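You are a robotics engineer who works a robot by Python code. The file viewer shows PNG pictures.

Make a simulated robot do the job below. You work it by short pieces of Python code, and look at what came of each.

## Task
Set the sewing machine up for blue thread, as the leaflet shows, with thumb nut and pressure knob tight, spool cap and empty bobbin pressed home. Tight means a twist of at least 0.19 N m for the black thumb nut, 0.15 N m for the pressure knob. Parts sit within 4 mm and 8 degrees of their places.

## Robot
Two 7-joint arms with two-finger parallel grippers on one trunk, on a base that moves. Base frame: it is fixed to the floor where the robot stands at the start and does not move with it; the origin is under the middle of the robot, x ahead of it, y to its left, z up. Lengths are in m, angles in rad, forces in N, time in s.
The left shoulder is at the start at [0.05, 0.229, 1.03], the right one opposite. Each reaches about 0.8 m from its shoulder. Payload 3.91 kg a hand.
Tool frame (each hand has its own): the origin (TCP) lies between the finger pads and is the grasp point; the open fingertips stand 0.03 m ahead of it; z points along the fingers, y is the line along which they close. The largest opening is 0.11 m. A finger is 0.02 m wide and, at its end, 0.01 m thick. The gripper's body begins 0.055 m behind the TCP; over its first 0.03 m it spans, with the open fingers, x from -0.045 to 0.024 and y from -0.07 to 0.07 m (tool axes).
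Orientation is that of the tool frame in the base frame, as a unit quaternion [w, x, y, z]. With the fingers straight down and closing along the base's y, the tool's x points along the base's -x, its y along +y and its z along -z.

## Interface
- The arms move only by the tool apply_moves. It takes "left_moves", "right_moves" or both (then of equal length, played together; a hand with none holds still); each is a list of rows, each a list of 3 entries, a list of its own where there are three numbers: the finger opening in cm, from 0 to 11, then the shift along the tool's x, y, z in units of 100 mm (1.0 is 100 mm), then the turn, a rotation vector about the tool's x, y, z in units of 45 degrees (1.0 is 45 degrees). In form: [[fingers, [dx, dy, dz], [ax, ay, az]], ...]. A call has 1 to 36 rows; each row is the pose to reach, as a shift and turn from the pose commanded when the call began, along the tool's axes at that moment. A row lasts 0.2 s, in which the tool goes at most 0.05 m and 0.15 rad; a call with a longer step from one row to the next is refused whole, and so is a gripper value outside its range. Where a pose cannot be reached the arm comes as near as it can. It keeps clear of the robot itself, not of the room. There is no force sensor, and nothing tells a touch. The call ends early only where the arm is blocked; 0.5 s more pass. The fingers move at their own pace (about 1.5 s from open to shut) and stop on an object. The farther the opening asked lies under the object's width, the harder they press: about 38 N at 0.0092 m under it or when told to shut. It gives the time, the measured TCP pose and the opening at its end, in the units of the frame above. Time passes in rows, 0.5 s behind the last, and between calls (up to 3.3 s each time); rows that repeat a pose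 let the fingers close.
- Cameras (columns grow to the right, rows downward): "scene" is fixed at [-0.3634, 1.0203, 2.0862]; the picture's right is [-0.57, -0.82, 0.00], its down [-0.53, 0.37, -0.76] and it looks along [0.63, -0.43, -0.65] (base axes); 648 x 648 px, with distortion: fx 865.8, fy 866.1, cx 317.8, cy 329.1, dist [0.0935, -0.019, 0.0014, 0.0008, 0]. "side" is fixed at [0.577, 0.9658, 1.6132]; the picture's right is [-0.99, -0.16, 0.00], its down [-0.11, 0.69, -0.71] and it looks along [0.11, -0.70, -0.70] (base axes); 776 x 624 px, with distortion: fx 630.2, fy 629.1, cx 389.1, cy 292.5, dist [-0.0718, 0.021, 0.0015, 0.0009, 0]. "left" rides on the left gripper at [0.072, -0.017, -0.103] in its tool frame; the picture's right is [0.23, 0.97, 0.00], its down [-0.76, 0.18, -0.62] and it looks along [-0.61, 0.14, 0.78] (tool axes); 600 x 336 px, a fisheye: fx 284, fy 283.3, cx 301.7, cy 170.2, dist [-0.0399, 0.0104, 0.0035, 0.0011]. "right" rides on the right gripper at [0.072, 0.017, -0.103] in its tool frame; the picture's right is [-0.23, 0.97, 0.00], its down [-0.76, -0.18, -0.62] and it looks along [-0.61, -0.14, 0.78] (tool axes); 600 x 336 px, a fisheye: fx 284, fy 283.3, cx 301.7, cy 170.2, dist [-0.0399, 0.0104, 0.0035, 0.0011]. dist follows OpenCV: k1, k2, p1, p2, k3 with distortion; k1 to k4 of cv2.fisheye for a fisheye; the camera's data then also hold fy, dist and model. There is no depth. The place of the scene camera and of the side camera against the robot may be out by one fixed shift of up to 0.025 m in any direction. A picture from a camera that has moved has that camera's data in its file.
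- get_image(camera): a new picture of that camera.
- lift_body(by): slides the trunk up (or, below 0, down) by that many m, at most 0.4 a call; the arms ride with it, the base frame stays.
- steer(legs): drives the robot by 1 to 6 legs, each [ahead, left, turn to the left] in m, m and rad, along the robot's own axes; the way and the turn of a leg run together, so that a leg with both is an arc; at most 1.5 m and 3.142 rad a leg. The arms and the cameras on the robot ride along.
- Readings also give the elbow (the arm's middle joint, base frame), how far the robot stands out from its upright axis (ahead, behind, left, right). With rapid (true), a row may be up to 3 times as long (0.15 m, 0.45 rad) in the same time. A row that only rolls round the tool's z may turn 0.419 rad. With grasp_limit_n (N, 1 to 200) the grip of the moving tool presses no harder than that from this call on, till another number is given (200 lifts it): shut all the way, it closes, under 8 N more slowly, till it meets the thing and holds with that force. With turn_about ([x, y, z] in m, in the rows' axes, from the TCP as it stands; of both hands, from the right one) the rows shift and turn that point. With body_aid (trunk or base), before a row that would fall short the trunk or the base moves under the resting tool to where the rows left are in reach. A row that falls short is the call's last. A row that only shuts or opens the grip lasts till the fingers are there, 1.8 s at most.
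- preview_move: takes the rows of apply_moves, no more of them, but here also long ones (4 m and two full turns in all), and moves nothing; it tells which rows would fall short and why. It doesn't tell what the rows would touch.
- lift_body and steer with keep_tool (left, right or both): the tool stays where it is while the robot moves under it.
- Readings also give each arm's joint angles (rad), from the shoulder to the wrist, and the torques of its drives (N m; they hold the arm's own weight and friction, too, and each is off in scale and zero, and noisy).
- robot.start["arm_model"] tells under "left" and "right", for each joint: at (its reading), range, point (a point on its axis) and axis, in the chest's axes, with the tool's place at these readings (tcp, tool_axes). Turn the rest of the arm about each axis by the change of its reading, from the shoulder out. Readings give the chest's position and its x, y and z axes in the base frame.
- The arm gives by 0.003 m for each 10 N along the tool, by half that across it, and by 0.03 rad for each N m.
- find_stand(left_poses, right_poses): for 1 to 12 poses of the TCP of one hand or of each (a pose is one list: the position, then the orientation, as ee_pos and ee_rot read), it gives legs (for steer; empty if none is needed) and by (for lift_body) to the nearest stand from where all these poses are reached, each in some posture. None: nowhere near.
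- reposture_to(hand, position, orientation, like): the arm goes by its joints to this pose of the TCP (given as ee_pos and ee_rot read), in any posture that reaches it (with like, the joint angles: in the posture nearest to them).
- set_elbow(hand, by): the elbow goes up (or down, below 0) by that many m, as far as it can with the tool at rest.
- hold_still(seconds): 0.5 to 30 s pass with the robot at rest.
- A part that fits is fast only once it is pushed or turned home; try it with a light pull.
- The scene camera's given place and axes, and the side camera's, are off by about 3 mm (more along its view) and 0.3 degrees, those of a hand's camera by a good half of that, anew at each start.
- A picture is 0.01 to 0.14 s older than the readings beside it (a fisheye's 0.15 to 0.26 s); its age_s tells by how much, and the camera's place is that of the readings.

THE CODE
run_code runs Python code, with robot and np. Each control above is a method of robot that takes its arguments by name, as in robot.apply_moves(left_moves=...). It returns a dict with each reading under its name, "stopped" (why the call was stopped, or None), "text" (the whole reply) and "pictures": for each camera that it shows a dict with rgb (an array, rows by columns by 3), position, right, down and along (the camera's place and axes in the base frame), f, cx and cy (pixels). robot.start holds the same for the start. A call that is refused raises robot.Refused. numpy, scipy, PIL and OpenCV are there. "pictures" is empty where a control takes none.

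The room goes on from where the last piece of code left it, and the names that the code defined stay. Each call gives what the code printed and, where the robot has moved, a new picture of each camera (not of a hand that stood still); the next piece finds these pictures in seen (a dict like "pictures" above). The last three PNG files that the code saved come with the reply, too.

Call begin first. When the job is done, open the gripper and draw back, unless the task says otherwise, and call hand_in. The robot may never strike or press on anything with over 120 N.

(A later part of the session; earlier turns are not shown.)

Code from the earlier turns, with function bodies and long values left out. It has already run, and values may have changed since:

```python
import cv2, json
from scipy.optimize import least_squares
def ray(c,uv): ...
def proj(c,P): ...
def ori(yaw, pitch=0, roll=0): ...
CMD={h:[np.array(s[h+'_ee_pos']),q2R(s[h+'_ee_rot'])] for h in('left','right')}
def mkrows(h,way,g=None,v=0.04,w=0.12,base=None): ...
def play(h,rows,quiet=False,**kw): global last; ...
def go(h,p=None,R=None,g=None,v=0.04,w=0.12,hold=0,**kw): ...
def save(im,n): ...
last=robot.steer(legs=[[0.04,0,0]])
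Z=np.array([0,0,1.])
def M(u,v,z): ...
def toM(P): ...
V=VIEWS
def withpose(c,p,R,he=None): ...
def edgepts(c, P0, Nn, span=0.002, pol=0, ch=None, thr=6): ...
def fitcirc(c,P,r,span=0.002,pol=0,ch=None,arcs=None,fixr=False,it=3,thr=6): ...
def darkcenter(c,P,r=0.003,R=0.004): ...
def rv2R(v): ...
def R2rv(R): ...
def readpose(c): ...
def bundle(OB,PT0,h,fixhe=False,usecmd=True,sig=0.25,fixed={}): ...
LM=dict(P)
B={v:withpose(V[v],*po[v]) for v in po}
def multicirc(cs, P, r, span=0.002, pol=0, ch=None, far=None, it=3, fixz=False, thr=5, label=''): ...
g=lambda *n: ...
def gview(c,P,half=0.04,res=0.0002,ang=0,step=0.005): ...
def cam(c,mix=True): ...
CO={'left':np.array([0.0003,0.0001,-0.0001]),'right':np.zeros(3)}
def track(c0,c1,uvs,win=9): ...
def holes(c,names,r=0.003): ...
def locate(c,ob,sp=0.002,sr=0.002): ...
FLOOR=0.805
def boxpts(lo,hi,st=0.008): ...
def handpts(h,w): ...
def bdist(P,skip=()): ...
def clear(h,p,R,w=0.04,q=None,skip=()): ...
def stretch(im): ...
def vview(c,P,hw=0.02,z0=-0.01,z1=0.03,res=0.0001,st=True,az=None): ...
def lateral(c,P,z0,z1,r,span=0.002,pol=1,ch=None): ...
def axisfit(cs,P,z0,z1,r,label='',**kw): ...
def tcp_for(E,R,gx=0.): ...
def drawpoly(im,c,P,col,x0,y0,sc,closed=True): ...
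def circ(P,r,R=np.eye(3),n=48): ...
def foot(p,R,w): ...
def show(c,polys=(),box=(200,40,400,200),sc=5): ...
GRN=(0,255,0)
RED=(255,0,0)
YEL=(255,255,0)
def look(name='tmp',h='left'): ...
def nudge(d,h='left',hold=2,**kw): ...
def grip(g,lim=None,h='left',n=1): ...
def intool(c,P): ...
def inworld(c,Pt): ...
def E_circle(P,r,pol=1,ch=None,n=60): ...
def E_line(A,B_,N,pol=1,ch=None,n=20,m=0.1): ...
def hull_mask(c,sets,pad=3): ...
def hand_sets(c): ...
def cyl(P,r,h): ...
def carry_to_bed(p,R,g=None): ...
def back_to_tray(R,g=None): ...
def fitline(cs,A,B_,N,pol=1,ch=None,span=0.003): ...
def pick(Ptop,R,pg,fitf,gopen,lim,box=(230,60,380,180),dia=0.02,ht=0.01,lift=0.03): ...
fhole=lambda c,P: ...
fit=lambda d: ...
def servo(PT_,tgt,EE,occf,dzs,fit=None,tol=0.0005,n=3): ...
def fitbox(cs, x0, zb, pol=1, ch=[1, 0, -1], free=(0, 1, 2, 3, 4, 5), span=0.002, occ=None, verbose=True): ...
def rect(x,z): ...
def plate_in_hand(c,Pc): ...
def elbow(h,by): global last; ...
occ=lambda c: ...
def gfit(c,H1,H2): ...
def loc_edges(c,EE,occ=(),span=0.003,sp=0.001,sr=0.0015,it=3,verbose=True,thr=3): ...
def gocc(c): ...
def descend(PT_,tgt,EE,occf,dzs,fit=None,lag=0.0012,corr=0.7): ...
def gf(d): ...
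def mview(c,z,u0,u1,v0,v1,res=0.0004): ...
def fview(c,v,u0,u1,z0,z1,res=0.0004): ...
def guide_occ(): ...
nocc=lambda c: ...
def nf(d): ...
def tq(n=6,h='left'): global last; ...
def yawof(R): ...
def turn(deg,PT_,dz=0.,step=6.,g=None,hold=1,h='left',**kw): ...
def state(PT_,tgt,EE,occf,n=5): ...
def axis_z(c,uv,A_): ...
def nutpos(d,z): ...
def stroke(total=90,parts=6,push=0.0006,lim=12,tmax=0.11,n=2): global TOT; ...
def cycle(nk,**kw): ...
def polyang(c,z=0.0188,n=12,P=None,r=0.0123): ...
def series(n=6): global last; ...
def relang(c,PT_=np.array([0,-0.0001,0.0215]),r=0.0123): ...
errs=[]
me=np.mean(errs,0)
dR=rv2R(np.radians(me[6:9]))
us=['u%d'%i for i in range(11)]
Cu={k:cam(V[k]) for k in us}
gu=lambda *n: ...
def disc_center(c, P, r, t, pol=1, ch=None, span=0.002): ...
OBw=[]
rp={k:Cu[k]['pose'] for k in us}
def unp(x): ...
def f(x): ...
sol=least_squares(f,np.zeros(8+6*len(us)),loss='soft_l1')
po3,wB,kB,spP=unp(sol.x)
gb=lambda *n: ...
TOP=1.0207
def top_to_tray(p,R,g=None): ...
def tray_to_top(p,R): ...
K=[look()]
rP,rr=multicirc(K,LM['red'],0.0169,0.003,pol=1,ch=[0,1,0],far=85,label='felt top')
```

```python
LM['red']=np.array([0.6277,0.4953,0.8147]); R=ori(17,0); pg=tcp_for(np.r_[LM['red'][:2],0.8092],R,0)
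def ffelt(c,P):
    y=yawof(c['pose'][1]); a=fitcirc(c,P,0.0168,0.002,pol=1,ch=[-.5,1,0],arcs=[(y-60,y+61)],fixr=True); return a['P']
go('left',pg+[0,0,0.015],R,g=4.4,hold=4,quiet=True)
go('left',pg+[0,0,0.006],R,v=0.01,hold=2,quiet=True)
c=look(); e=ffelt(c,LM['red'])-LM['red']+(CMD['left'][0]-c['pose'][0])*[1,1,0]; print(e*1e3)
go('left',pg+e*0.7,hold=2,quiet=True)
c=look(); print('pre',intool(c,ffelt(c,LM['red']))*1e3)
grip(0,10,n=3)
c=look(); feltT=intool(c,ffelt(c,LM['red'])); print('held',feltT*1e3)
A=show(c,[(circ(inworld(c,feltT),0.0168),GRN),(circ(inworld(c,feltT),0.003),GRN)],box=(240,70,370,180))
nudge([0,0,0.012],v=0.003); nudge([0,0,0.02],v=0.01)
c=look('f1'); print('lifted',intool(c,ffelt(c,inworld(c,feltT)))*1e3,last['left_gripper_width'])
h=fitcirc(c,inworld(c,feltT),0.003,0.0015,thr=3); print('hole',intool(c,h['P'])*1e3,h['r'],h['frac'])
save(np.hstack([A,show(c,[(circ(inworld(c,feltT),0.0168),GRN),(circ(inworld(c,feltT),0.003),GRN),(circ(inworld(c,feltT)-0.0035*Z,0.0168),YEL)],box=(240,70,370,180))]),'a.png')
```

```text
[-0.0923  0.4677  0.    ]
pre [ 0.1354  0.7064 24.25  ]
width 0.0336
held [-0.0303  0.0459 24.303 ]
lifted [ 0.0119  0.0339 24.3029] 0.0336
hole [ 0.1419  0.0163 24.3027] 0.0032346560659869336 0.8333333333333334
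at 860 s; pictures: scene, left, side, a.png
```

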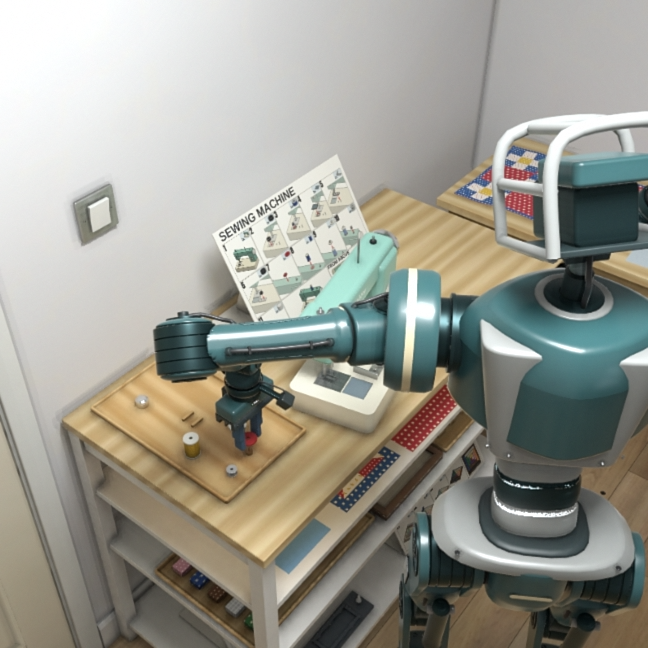

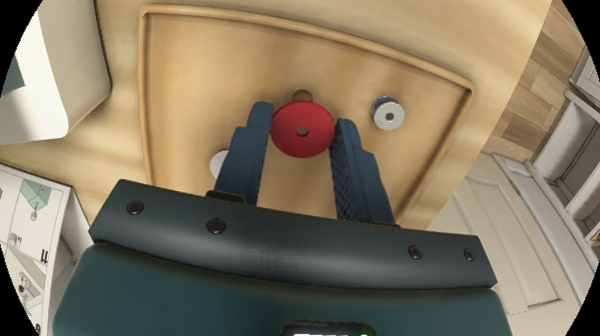

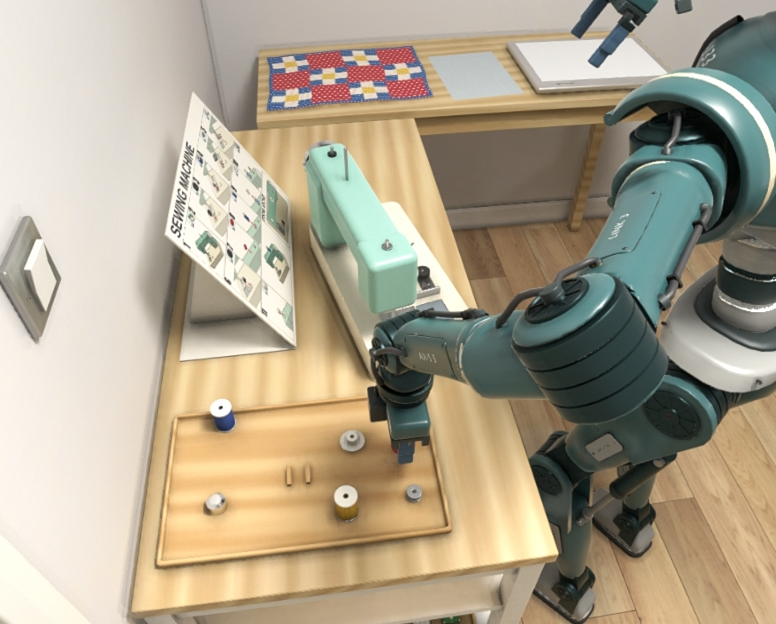

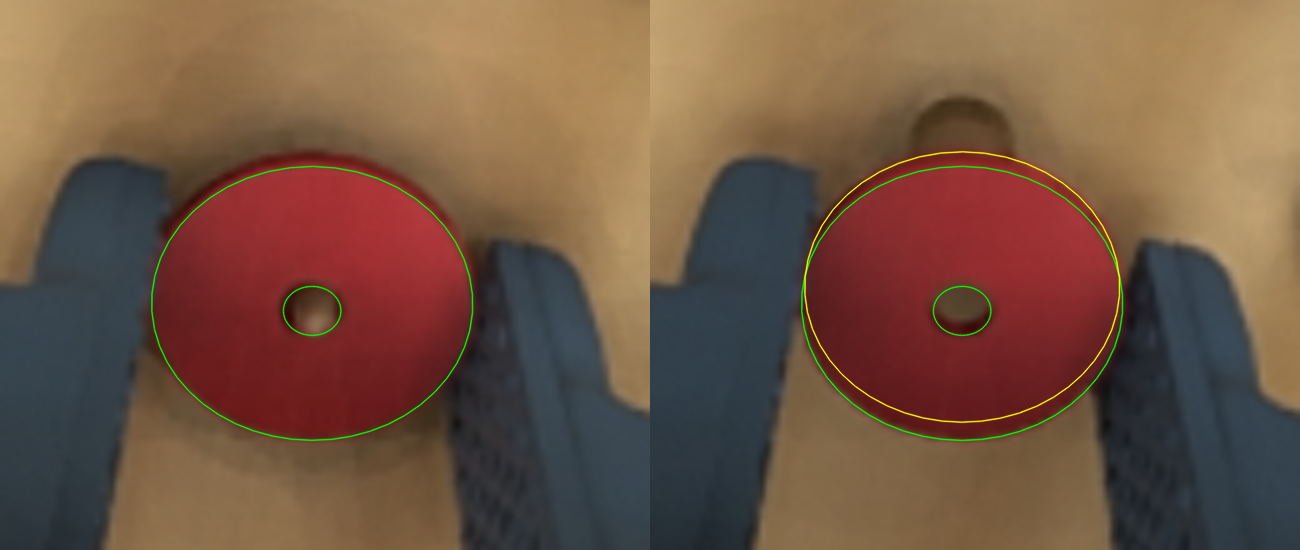

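```python
def E_disc(c,P,r,t,pol=1,ch=None,lo=35):
    dd=P[:2]-c['position'][:2]; a0=np.arctan2(dd[1],dd[0]); rel=np.radians(np.arange(lo,361-lo,7)); a=a0+rel
    Nn=np.c_[np.cos(a),np.sin(a),0*a]; return (P+r*Nn-(np.cos(rel)<0)[:,None]*t*Z,Nn,pol,ch)
_loc=loc_edges
def loc_edges(c,EE,occ=(),**kw):
    return _loc(c,[E_disc(c,*E[1:]) if isinstance(E[0],str) and E[0]=='disc' else E for E in EE],occ,**kw)
E_w=('disc',LM['wind'],0.008,0.002,1,None); E_k=('disc',LM['kstud'],0.00775,0.002,1,[-1,1,0])
ET=[E_w,E_k,('cyl',LM['spin'],0.0025,TOP+0.008,TOP+0.03,1,None),('cyl',LM['spin'],0.0025,TOP+0.03,TOP+0.05,1,None)]
R=ori(30,0); tgt=LM['spin']+[0,0,0.0035]; feltT=np.array([0.00005,0.00003,0.0243])
p=tgt+[0,0,0.066]-R@feltT
tray_to_top(p,R)
focc=lambda c:[cyl(inworld(c,feltT),0.017,0.0035)]
d=servo(feltT,tgt,ET,focc,[0.066],tol=0.0004,n=2)
im=show(d,[(circ(LM['wind'],0.008),GRN),(circ(LM['kstud'],0.00775),GRN),(circ(LM['spin'],0.0025),GRN),(circ(LM['spin']+0.058*Z,0.0025),RED)],box=(150,30,520,190),sc=4)
for u_ in d['UV']: cv2.circle(im,tuple(np.round((u_-[150,30]+.5)*4).astype(int)),1,(255,255,0),-1)
save(im,'a.png')
```

```text
left t=865 pos [0.7695 0.1361 1.1141] err mm [-1.7  0.4 -0.4] rot err deg [-0.36  0.02 -0.2 ] w 0.0336 q [ 1.37  0.87 -1.09  1.51  1.41 -1.88  1.81]
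dz 66.0 err [-0.65  1.37 -0.39] vs cmd [-0.64  1.55 -0.39] n 97 inl 0.99 
dz 66.0 err [-0.36 -0.98  0.85] vs cmd [-1.02  0.56  0.45] n 94 inl 1.00 
dz 66.0 err [ 0.62  0.39 -0.71] vs cmd [-0.38  0.95 -0.26] n 97 inl 0.97
at 867 s; pictures: scene, left, side, a.png
```

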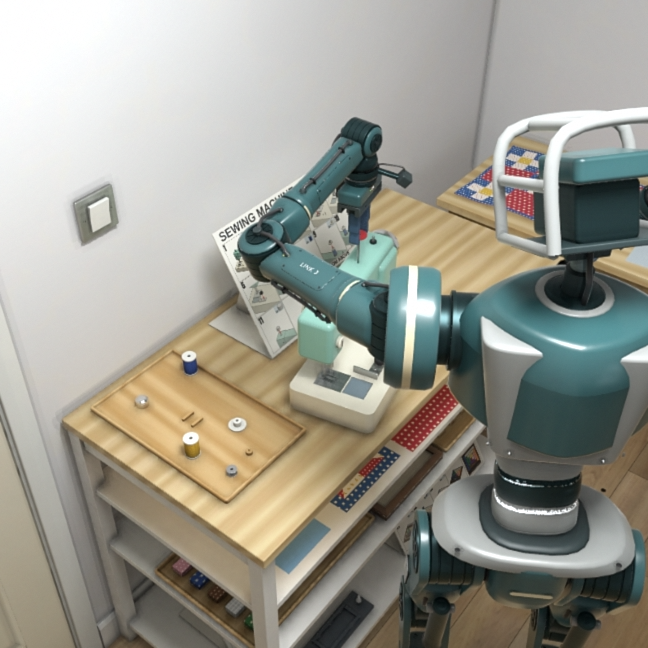

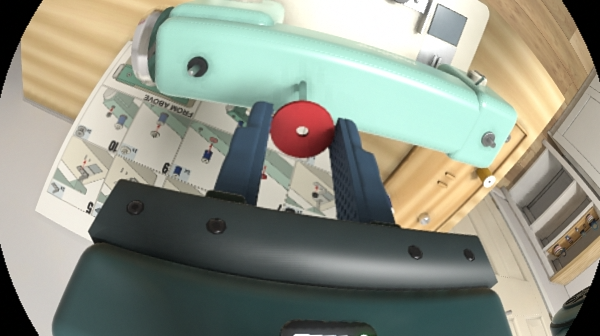

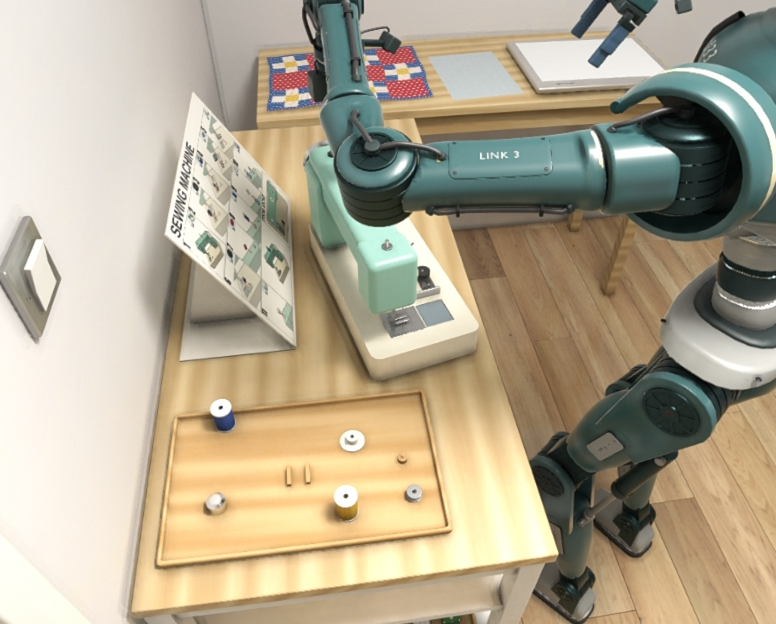

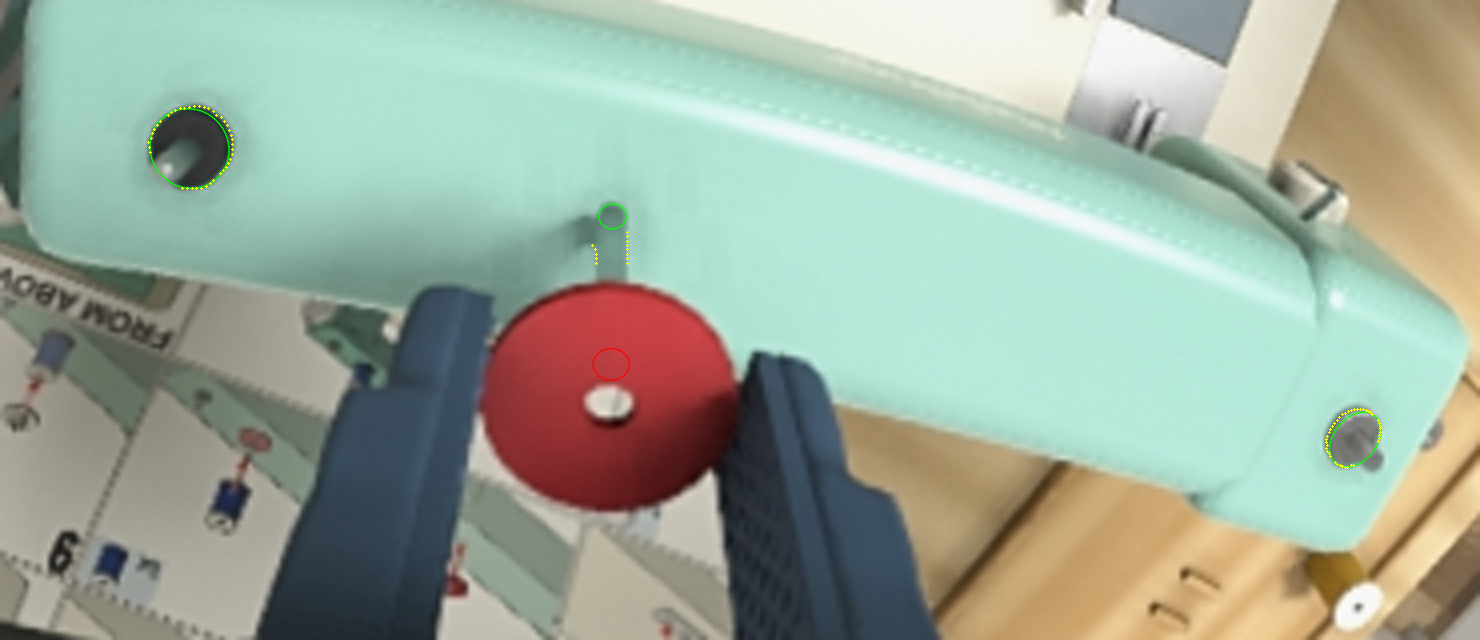

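```python
ff=lambda d:((intool(d,ffelt(d,inworld(d,feltT)))-feltT)*1e3).round(2)
d=descend(feltT,tgt,ET,focc,[0.064,0.0625,0.061,0.0595,0.058,0.056,0.054,0.051],ff,lag=0.0015,corr=0.6)
save(show(d,[(circ(inworld(d,feltT),0.0168),GRN)],box=(240,70,370,180),sc=6),'a.png')
```

```text
dz 64.0 pos [-0.07 -0.42 64.32] vs cmd [-0.71  0.38  0.07] n 93 0.96 [ 0.08 -0.13  0.  ] [14.09, 0.75, 6.26, 1.35]
dz 62.5 pos [ 0.27 -0.   63.  ] vs cmd [-0.4   0.55  0.26] n 92 0.98 [ 0.08 -0.12  0.  ] [13.9, 1.1, 6.25, 1.31]
dz 61.0 pos [ 0.48  0.27 61.55] vs cmd [-0.05  0.82  0.31] n 93 0.97 [ 0.07 -0.13  0.  ] [14.05, 0.96, 6.33, 1.2]
dz 59.5 pos [-0.08 -0.48 60.27] vs cmd [-0.28  0.24  0.53] n 89 0.99 [ 0.08 -0.13  0.  ] [14.21, 0.52, 6.34, 1.31]
dz 58.0 pos [-0.11 -0.64 59.09] vs cmd [-0.38 -0.23  0.85] n 87 1.00 [ 0.07 -0.13  0.  ] [14.09, 1.3, 6.36, 1.18]
dz 56.0 pos [ 0.6   0.37 56.93] vs cmd [0.31 0.43 0.69] n 87 1.00 [ 0.09 -0.13  0.  ] [13.94, 1.59, 6.01, 1.6]
dz 54.0 pos [ 0.5   0.21 54.9 ] vs cmd [0.53 0.48 0.66] n 84 0.99 [ 0.09 -0.14  0.  ] [13.53, 1.43, 6.27, 1.56]
dz 51.0 pos [-0.46  0.22 51.41] vs cmd [-0.12  0.61  0.17] n 84 1.00 [ 0.09 -0.14  0.  ] [14.19, 0.88, 6.02, 0.94]
at 873 s; pictures: scene, left, side, a.png
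```

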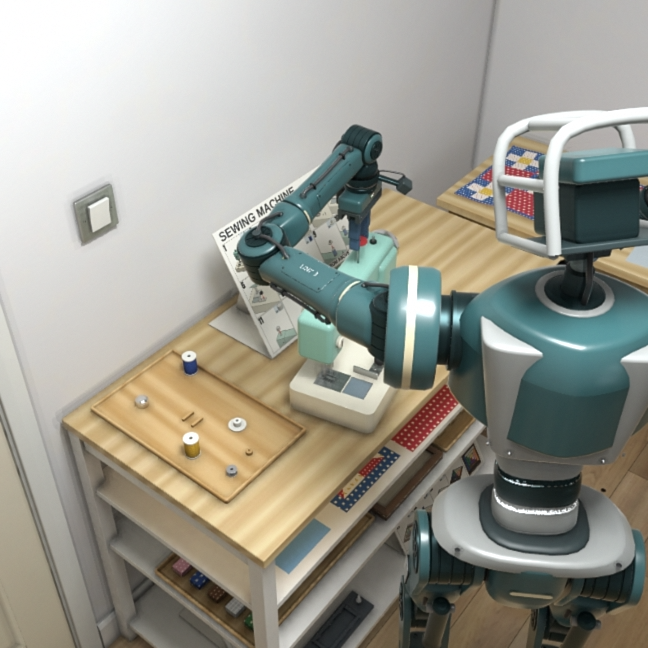

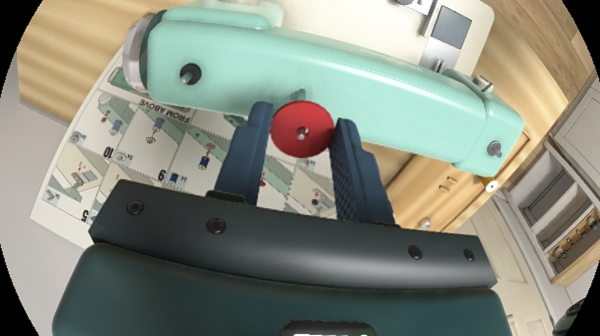

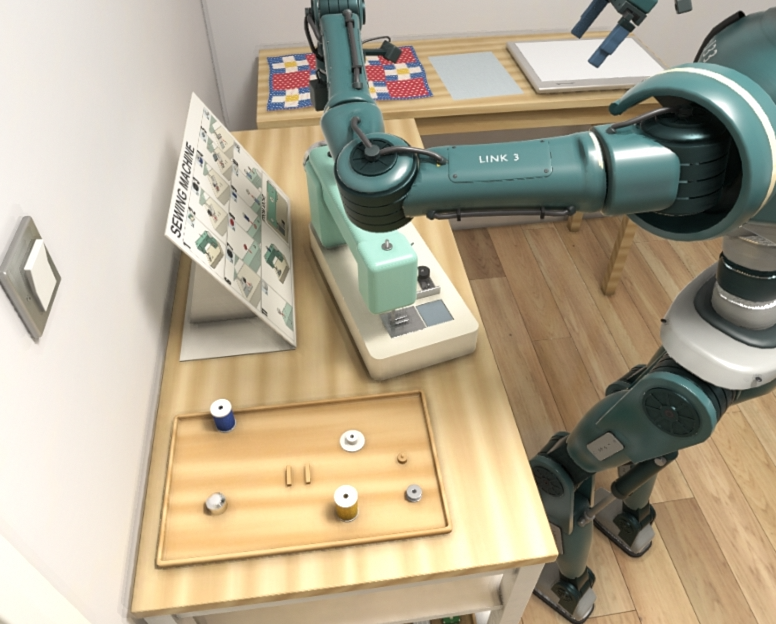

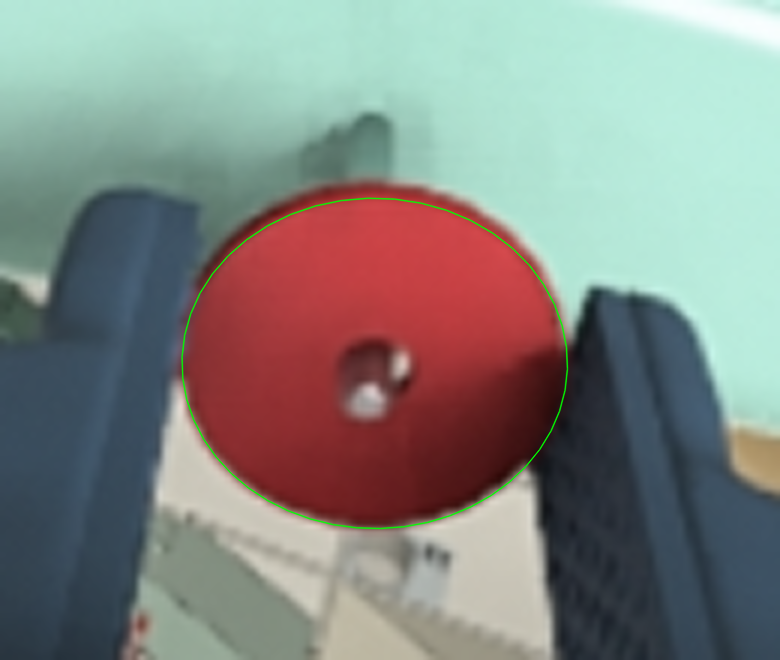

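```python
ET0=[E_w,E_k]
d=descend(feltT,tgt,ET0,focc,[0.043,0.035,0.027,0.019,0.012,0.007,0.0045,0.0032],ff,lag=0.0015,corr=0.6)
grip(4.2,n=3)
nudge([0,0,0.075],v=0.015)
K=[]
for p,R in[(M(0.174,-0.02,1.135),ori(30,0)),(M(0.174,-0.045,1.125),ori(30,22))]:
    go('left',p,R,g=8,hold=3,quiet=True); K.append(loc_edges(look(),ET))
multicirc(K,LM['spin']+0.0035*Z,0.0169,0.003,pol=1,ch=[-.5,1,0],far=85,label='felt top'); print(LM['spin'])
save(np.hstack([show(c,[(circ(LM['spin']+0.0035*Z,0.0169),GRN)],box=(240,30,360,150),sc=5) for c in K]),'a.png')
```

```text
dz 43.0 pos [-0.47  0.23 42.85] vs cmd [-0.42  0.75  0.06] n 84 1.00 [ 0.09 -0.12  0.  ] [13.72, 1.56, 5.97, 1.47]
dz 35.0 pos [ 0.18 -0.46 34.88] vs cmd [-0.06  0.18  0.1 ] n 84 0.99 [ 0.09 -0.13  0.  ] [14.14, 0.83, 6.12, 1.53]
dz 27.0 pos [-0.13 -0.54 26.33] vs cmd [-0.27 -0.18 -0.46] n 84 0.96 [ 0.1  -0.12  0.  ] [14.45, 1.66, 6.33, 1.35]
dz 19.0 pos [ 0.64 -0.04 18.96] vs cmd [0.45 0.02 0.17] n 84 0.92 [ 0.1  -0.14  0.  ] [13.82, 1.83, 6.02, 1.26]
dz 12.0 pos [-0.38 -0.16 11.6 ] vs cmd [-0.21 -0.17 -0.19] n 84 0.90 [ 0.   -0.21  0.  ] [14.56, 1.3, 6.43, 1.26]
dz 7.0 pos [0.28 0.22 6.62] vs cmd [ 0.23  0.15 -0.17] n 84 0.93 [ 0.   -0.18  0.  ] [14.18, 2.03, 5.99, 1.58]
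dz 4.5 pos [-0.06 -0.33  4.48] vs cmd [ 0.08 -0.28  0.2 ] n 84 0.90 [-0.03 -0.16  0.  ] [14.1, 1.2, 6.25, 1.71]
dz 3.2 pos [0.31 0.25 3.43] vs cmd [0.39 0.11 0.45] n 84 0.88 [-0.04 -0.14  0.  ] [13.78, 2.03, 6.29, 1.55]
width 0.0426
loc n 101 inl 0.98 shift [-0.04  0.51  0.12] rot [-0.03 -0.03 -0.07] vs cmd [0.13 0.79 0.17]
loc n 122 inl 0.94 shift [-0.21  0.72 -0.02] rot [ 0.03  0.02 -0.01] vs cmd [-0.56  0.27  0.  ]
felt top P [0.7714 0.1363 1.0234] dia 33.43 med 0.06 n 66 inl 0.98
[0.7711 0.1357 1.0207]
at 885 s; pictures: scene, left, side, a.png
```

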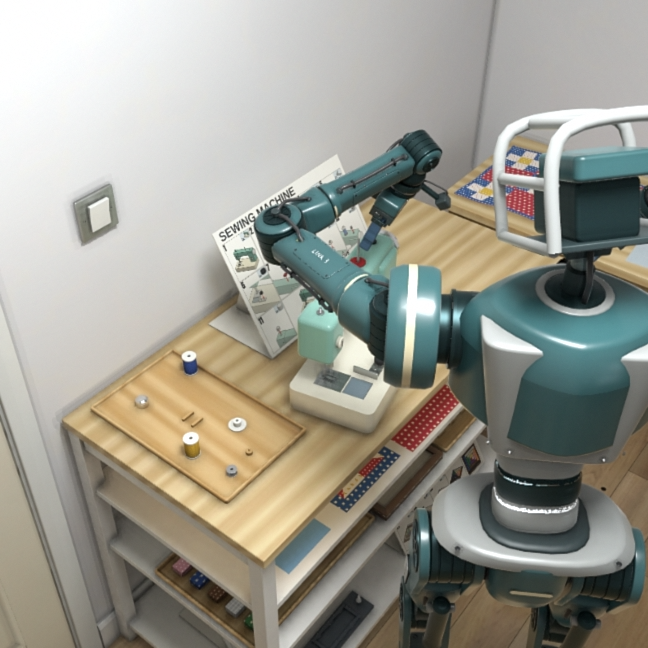

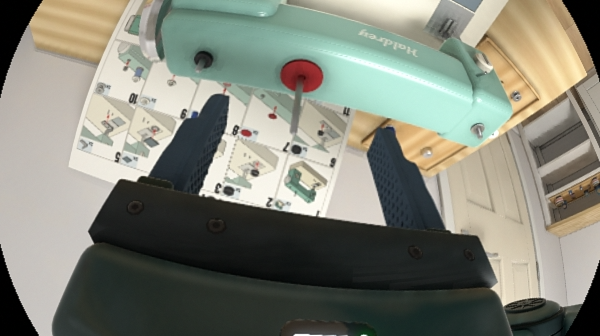

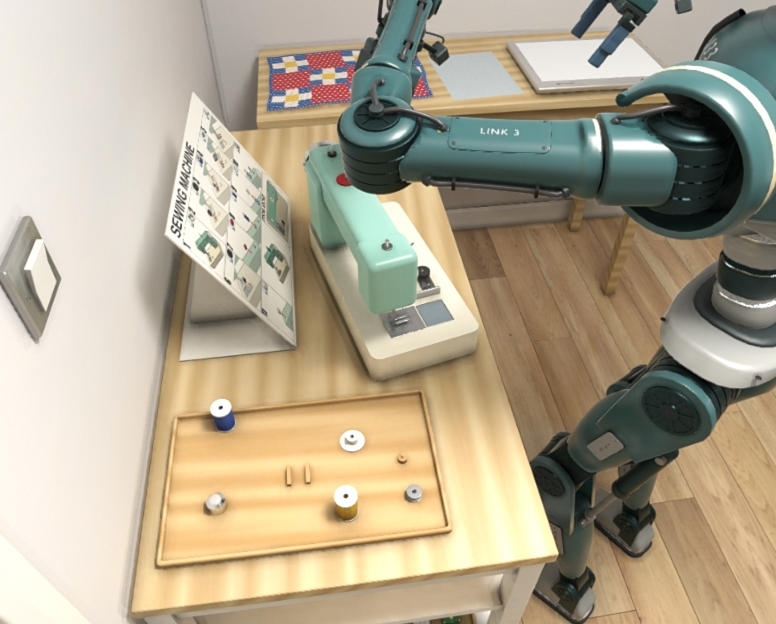

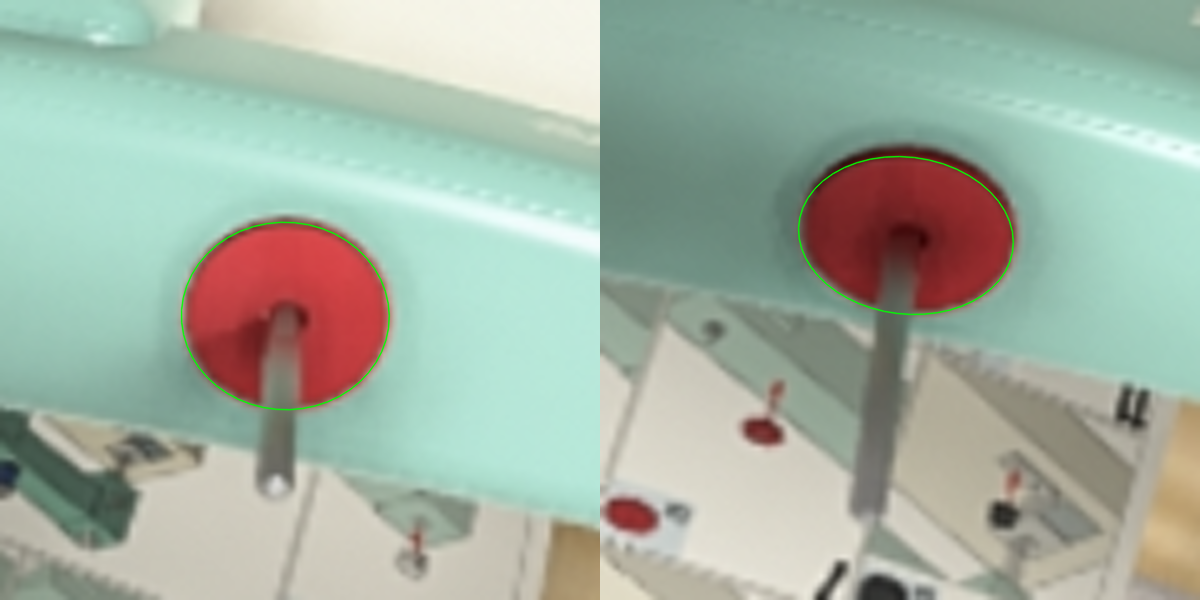

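```python
LM['blue']=np.array([0.8946,0.4785,0.8485]); R=ori(17,0); pg=tcp_for(LM['blue']-[0,0,0.028],R,0)
go('left',M(0.15,-0.03,1.15),ori(30,0),quiet=True)
top_to_tray(pg+[0,0,0.04],R,g=4.2)
def fspool(c,P):
    y=yawof(c['pose'][1]); a=fitcirc(c,P,0.0149,0.002,pol=-1,ch=[0,0,1],arcs=[(y-60,y+61),(y+125,y+236)]); return a['P']
c=look(); print((fspool(c,LM['blue'])-LM['blue'])*1e3,(fhole(c,LM['blue'])-LM['blue'])*1e3)
spT=pick(LM['blue'],R,pg,fhole,4.0,15,dia=0.0298,ht=0.044,box=(240,80,370,210))
```

```text
left t=893 pos [0.8941 0.4784 0.8889] err mm [-0.5 -0.1 -1.6] rot err deg [ 0.02 -0.11  0.02] w 0.0416 q [ 1.06  1.28 -1.52  0.9   1.74 -1.14  0.57]
[ 1.1934 -0.7436  0.    ] [ 1.5932 -0.5227  0.    ]
offset [0.72 0.72 0.  ]
pre [ 0.6604 -0.9328  1.8175] want [0. 0. 2.]
width 0.0291
held [ 0.6281 -0.1498  1.8697]
lifted [ 0.634  -0.1429  1.8697] 0.0291
at 898 s; pictures: scene, left, side, a.png
```

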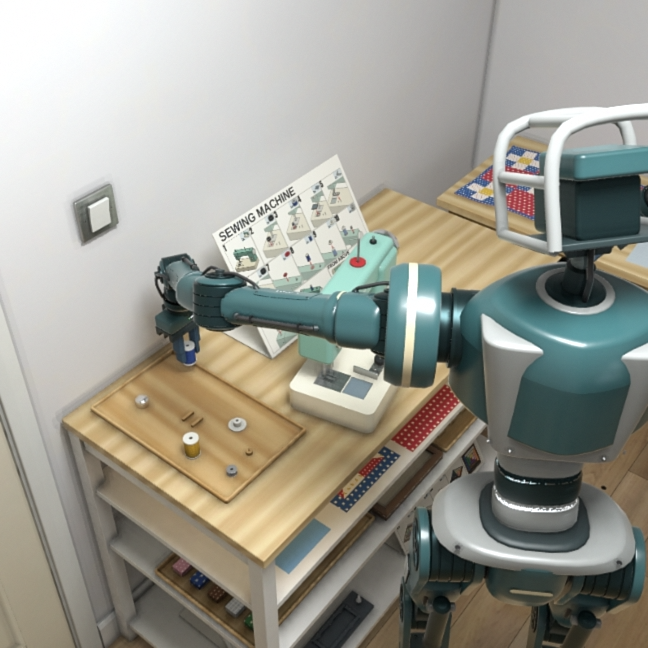

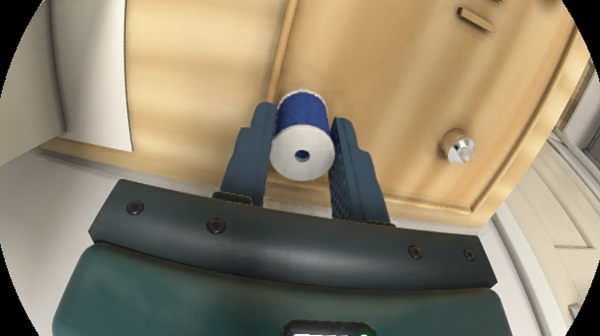

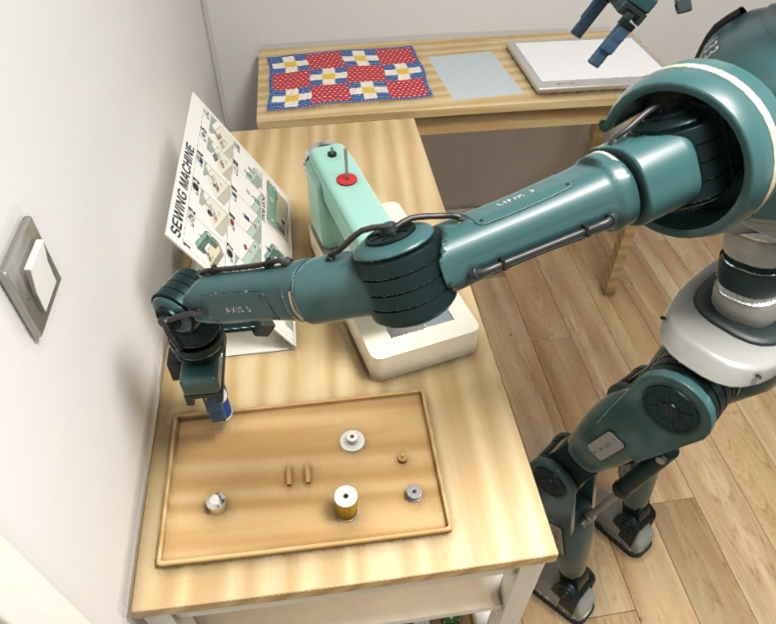

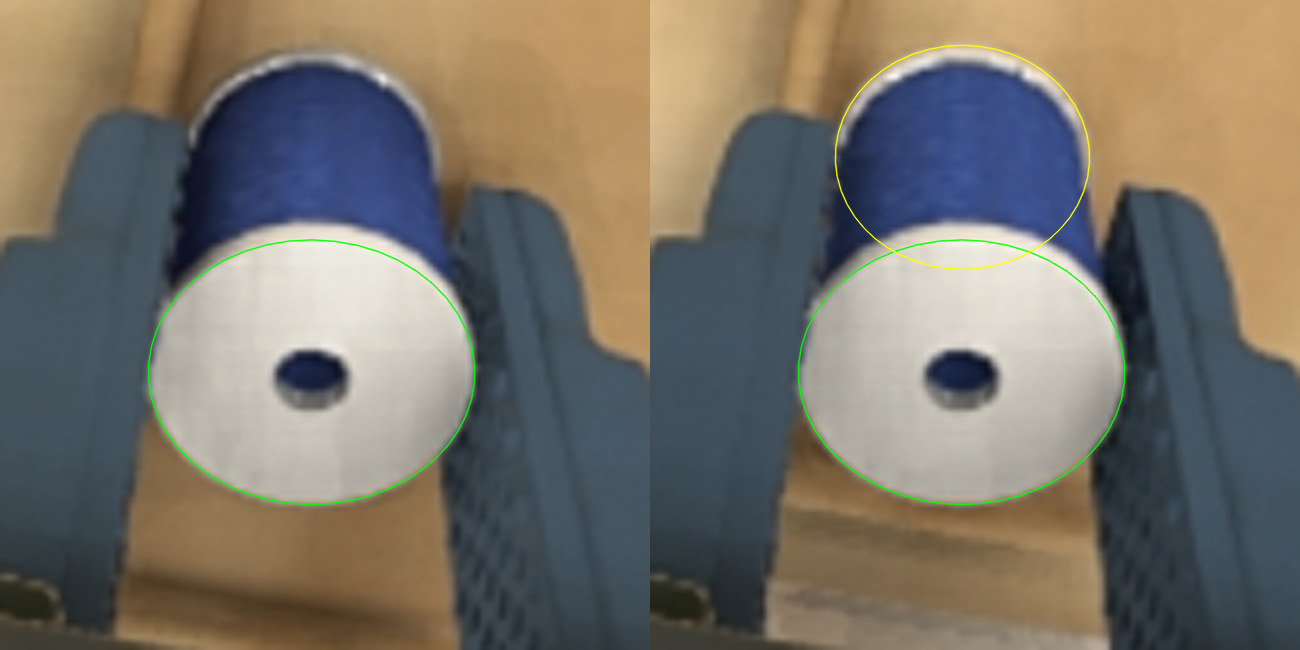

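```python
c=look(); spB=spT+[0,0,0.044]
y=17; a=fitcirc(c,inworld(c,spB),0.0149,0.0015,pol=-1,ch=[-.7,0,1],arcs=[(y+115,y+246)],fixr=True); print('bottom',intool(c,a['P'])*1e3,a['frac'])
R=ori(30,0); tgt=np.r_[LM['spin'][:2],1.0234]; p=tgt+[0,0,0.063]-R@spB
tray_to_top(p,R)
socc=lambda c:[cyl(inworld(c,spT),0.0152,0.044)]
def sf(d):
    a=fitcirc(d,inworld(d,spT),0.0032,0.0012,pol=1,thr=3,fixr=True); return ((intool(d,a['P'])-spT)*1e3).round(2)
d=servo(spB,tgt,ET0,socc,[0.063],sf,tol=0.0005,n=1)
d=descend(spB,tgt,ET0,socc,[0.061,0.0595,0.058,0.0565,0.055,0.053,0.051,0.048],sf,lag=0.0015,corr=0.6)
save(show(d,[(circ(inworld(d,spT),0.0149),GRN),(circ(inworld(d,spB),0.0149),YEL)],box=(230,40,380,200),sc=5),'a.png')
```

```text
bottom [ 0.3108 -0.1076 45.8705] 1.0
left t=904 pos [0.7717 0.1376 1.132 ] err mm [ 0.1  1.4 -0.3] rot err deg [-0.16 -0.28 -0.09] w 0.0291 q [ 1.38  0.86 -1.06  1.5   1.41 -1.92  1.8 ]
dz 63.0 err [-0.01  1.14 -0.5 ] vs cmd [-0.18  1.27 -0.5 ] n 84 inl 1.00 inhand [ 0.1 -0.  -0. ]
dz 63.0 err [ 0.15 -0.73  0.92] vs cmd [0.05 0.54 0.42] n 84 inl 1.00 inhand [ 0.12 -0.07  0.  ]
dz 61.0 pos [ 0.17 -0.82 61.39] vs cmd [ 0.13 -0.04  0.75] n 84 1.00 [ 0.12 -0.08  0.  ] [14.33, 1.3, 6.38, 1.66]
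dz 59.5 pos [-0.24  0.78 59.43] vs cmd [-0.24  1.14  0.29] n 84 0.99 [ 0.11 -0.09  0.  ] [13.94, 0.53, 6.03, 1.1]
dz 58.0 pos [ 0.2  -0.53 58.  ] vs cmd [0.12 0.31 0.36] n 84 1.00 [ 0.11 -0.08  0.  ] [14.04, 0.58, 6.09, 1.49]
dz 56.5 pos [-0.45 -0.15 56.34] vs cmd [-0.39  0.39  0.2 ] n 84 1.00 [ 0.11 -0.09  0.  ] [14.14, 0.76, 6.25, 0.97]
dz 55.0 pos [-0.09 -0.47 54.98] vs cmd [-0.32 -0.04  0.34] n 84 1.00 [ 0.11 -0.08  0.  ] [14.11, 1.11, 6.13, 1.32]
dz 53.0 pos [-0.02 -0.32 52.59] vs cmd [-0.32 -0.22 -0.05] n 84 0.99 [ 0.12 -0.07  0.  ] [14.13, 1.13, 6.05, 1.11]
dz 51.0 pos [ 0.58  0.58 50.41] vs cmd [ 0.32  0.53 -0.23] n 84 0.99 [ 0.11 -0.08  0.  ] [14.1, 0.92, 6.36, 1.3]
dz 48.0 pos [-0.16 -0.32 47.23] vs cmd [-0.09  0.01 -0.41] n 84 0.99 [ 0.11 -0.07  0.  ] [14.34, 1.5, 6.31, 1.32]
at 910 s; pictures: scene, left, side, a.png
```

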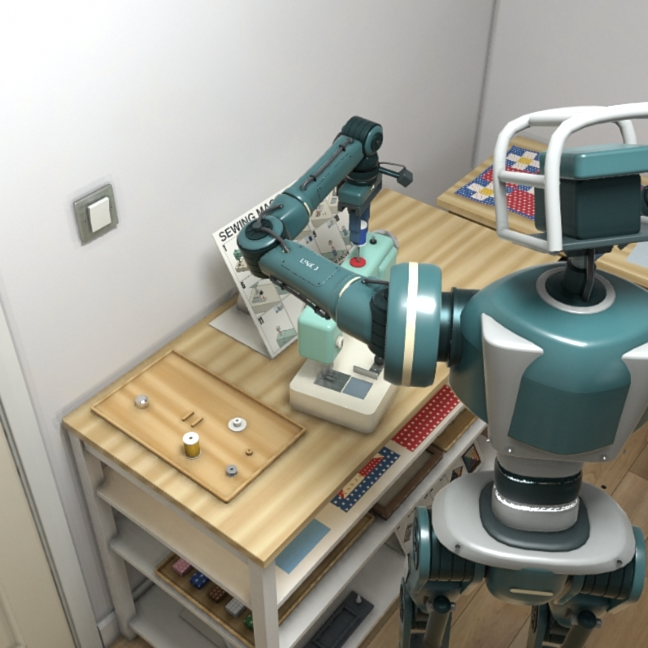

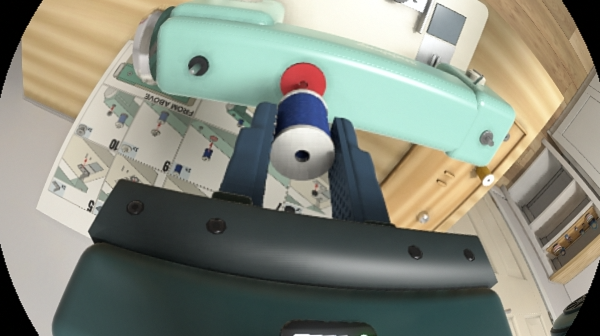

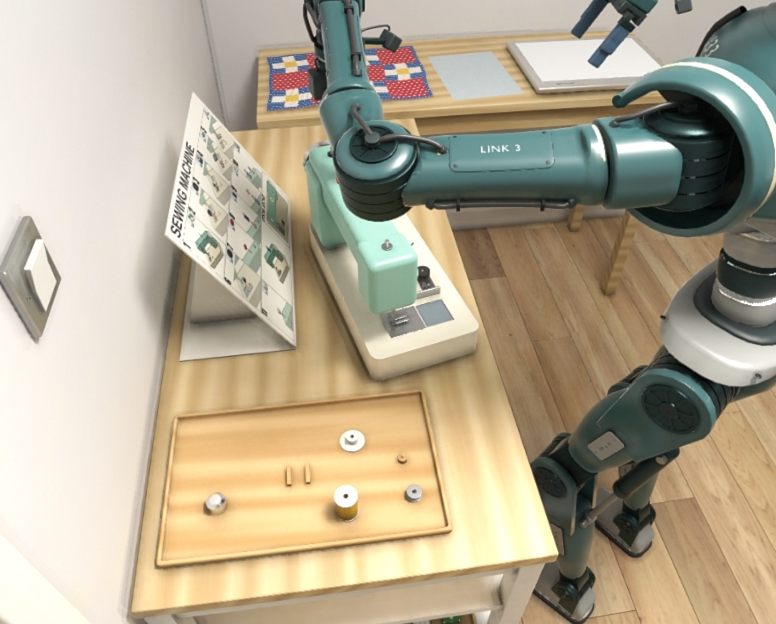

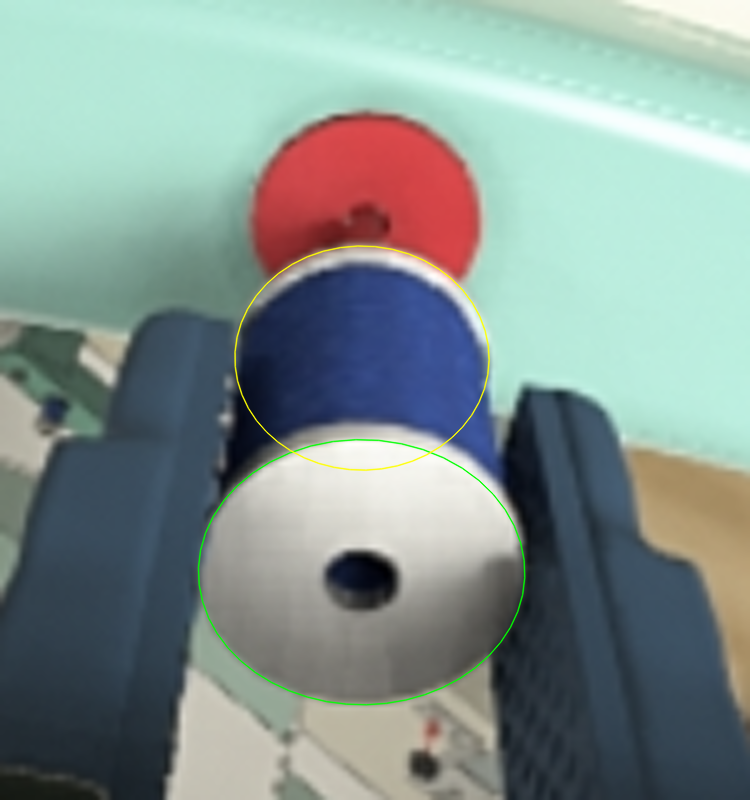

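```python
d=descend(spB,tgt,ET0,socc,[0.041,0.034,0.027,0.02,0.014,0.008,0.004,0.002,0.001,0.0,-0.001],None,lag=0.0012,corr=0.5)
z=inworld(d,spB)[2]-tgt[2]
if z<0.002:
    nudge([0,0,0.0006]); grip(4.0,n=3); nudge([0,0,0.06],v=0.015)
    K=[]
    for p,R in[(M(0.174,-0.02,1.14),ori(30,0)),(M(0.174,-0.045,1.135),ori(30,22)),(M(0.185,-0.015,1.14),ori(-10,0))]:
        go('left',p,R,g=9,hold=3,quiet=True); c=look(); K.append(loc_edges(c,ET0))
    sTop,_=multicirc(K,LM['spin']+0.047*Z,0.0149,0.002,pol=-1,far=85,label='spool top'); print(LM['spin'])
    save(np.hstack([vview(c,np.r_[LM['spin'][:2],1.0674],0.02,-0.03,0.03,0.0001,st=False) for c in K]),'a.png')
```

```text
dz 41.0 pos [ 0.57  0.45 41.17] vs cmd [ 0.55  0.55 -0.21] n 84 1.00  [14.16, 1.2, 6.13, 1.12]
dz 34.0 pos [-0.12 -0.34 34.12] vs cmd [ 0.16  0.01 -0.26] n 84 1.00  [14.39, 1.45, 6.5, 1.09]
dz 27.0 pos [ 0.15 -0.36 27.16] vs cmd [ 0.34 -0.18 -0.22] n 84 0.96  [14.55, 1.55, 6.57, 1.42]
dz 20.0 pos [-0.49  0.22 20.09] vs cmd [-0.17  0.22 -0.3 ] n 84 0.98  [14.05, 1.44, 6.5, 0.88]
dz 14.0 pos [-0.49  0.07 14.74] vs cmd [-0.45  0.17  0.36] n 84 0.93  [13.73, 1.17, 6.32, 1.4]
dz 8.0 pos [-0.05 -0.13  8.93] vs cmd [-0.24 -0.    0.55] n 84 0.94  [13.91, 1.58, 6.47, 1.41]
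dz 4.0 pos [-0.01 -0.1   4.15] vs cmd [-0.22 -0.11 -0.23] n 84 0.95  [14.31, 1.97, 6.46, 1.68]
dz 2.0 pos [ 0.86 -0.52  2.18] vs cmd [ 0.66 -0.49 -0.2 ] n 84 0.94  [13.91, 1.25, 6.03, 1.7]
dz 1.0 pos [-0.19 -0.1   2.01] vs cmd [ 0.05 -0.31  0.63] n 84 0.96  [13.63, 1.3, 6.37, 1.39]
dz 0.0 pos [-0.21 -0.06  0.96] vs cmd [-0.08 -0.31  0.58] n 84 0.95  [14.28, 1.52, 6.3, 1.37]
dz -1.0 pos [ 0.34  0.29 -0.15] vs cmd [ 0.34 -0.15  0.47] n 84 0.92  [12.5, 1.31, 5.74, 1.01]
width 0.0403
loc n 84 inl 1.00 shift [-0.23  0.81  0.01] rot [0.01 0.   0.02] vs cmd [-0.73  0.89 -0.02]
loc n 84 inl 0.96 shift [-0.71 -0.34  0.27] rot [ 0.05  0.05 -0.03] vs cmd [-0.79 -0.28  0.42]
loc n 84 inl 1.00 shift [-0.25  0.26  0.03] rot [0.01 0.01 0.03] vs cmd [-0.5   0.01  0.15]
spool top P [0.771 0.136 1.068] dia 29.60 med 0.13 n 74 inl 0.73
[0.7711 0.1357 1.0207]
at 927 s; pictures: scene, left, side, a.png
```

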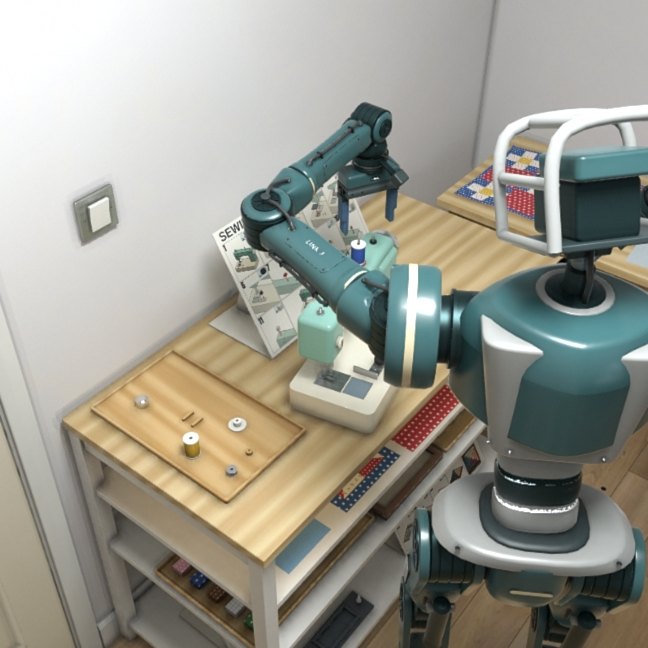

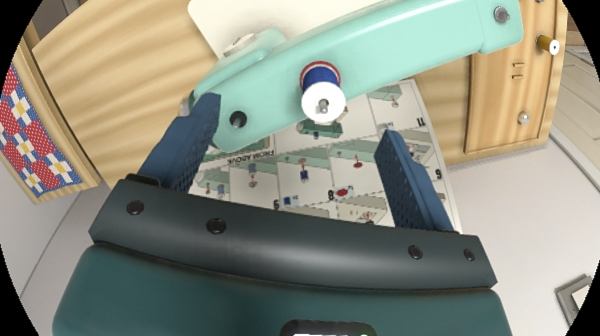

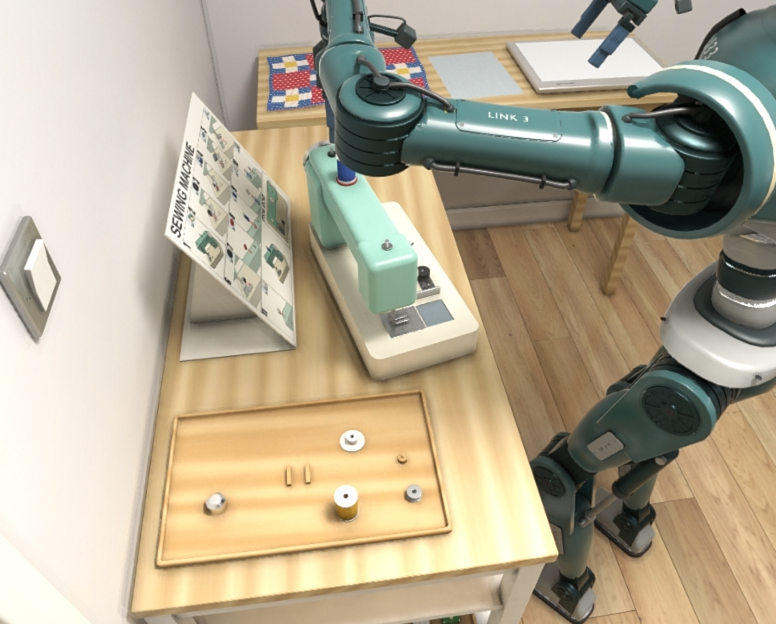

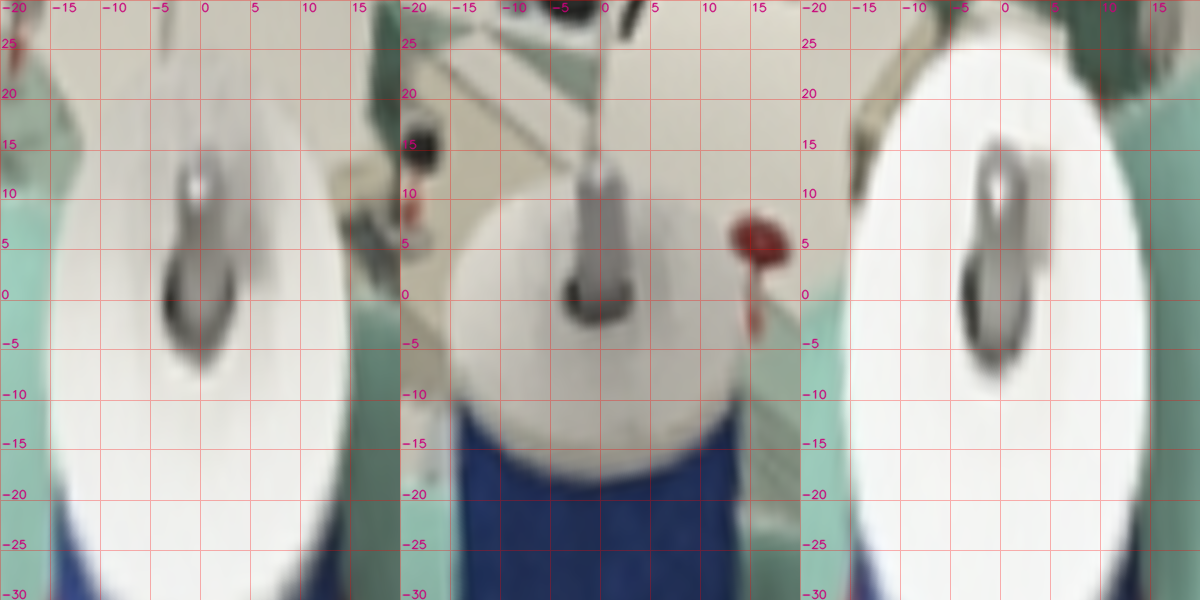

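```python
SPTOP=1.0677
LM['cap']=np.array([0.7035,0.4773,0.8186]); R=ori(17,0); pg=tcp_for(np.r_[LM['cap'][:2],0.8098],R,0)
go('left',M(0.15,-0.03,1.15),ori(30,0),quiet=True)
top_to_tray(pg+[0,0,0.03],R,g=2.8)
c=look(); print((fhole(c,LM['cap'])-LM['cap'])*1e3)
save(vview(c,np.r_[LM['cap'][:2],FLOOR],0.025,-0.03,0.04,0.0001,st=False),'b.png')
capT=pick(LM['cap'],R,pg,fhole,2.6,25,dia=0.016,ht=0.0105,box=(240,70,370,180))
```

```text
left t=936 pos [0.7044 0.4782 0.8699] err mm [0.9 0.9 0.1] rot err deg [-0.32 -0.16  0.25] w 0.0286 q [ 1.46  1.79 -2.12  1.84  1.4  -0.93  1.1 ]
[ 0.1629 -0.4782  0.    ]
offset [-0.36  0.35  0.  ]
pre [ 0.457   0.2097 21.2733] want [ 0.   0.  21.2]
width 0.0141
held [ 0.3046 -0.1521 21.3489]
lifted [ 0.3383 -0.1676 21.349 ] 0.0141
at 940 s; pictures: scene, left, side, b.png, a.png
```

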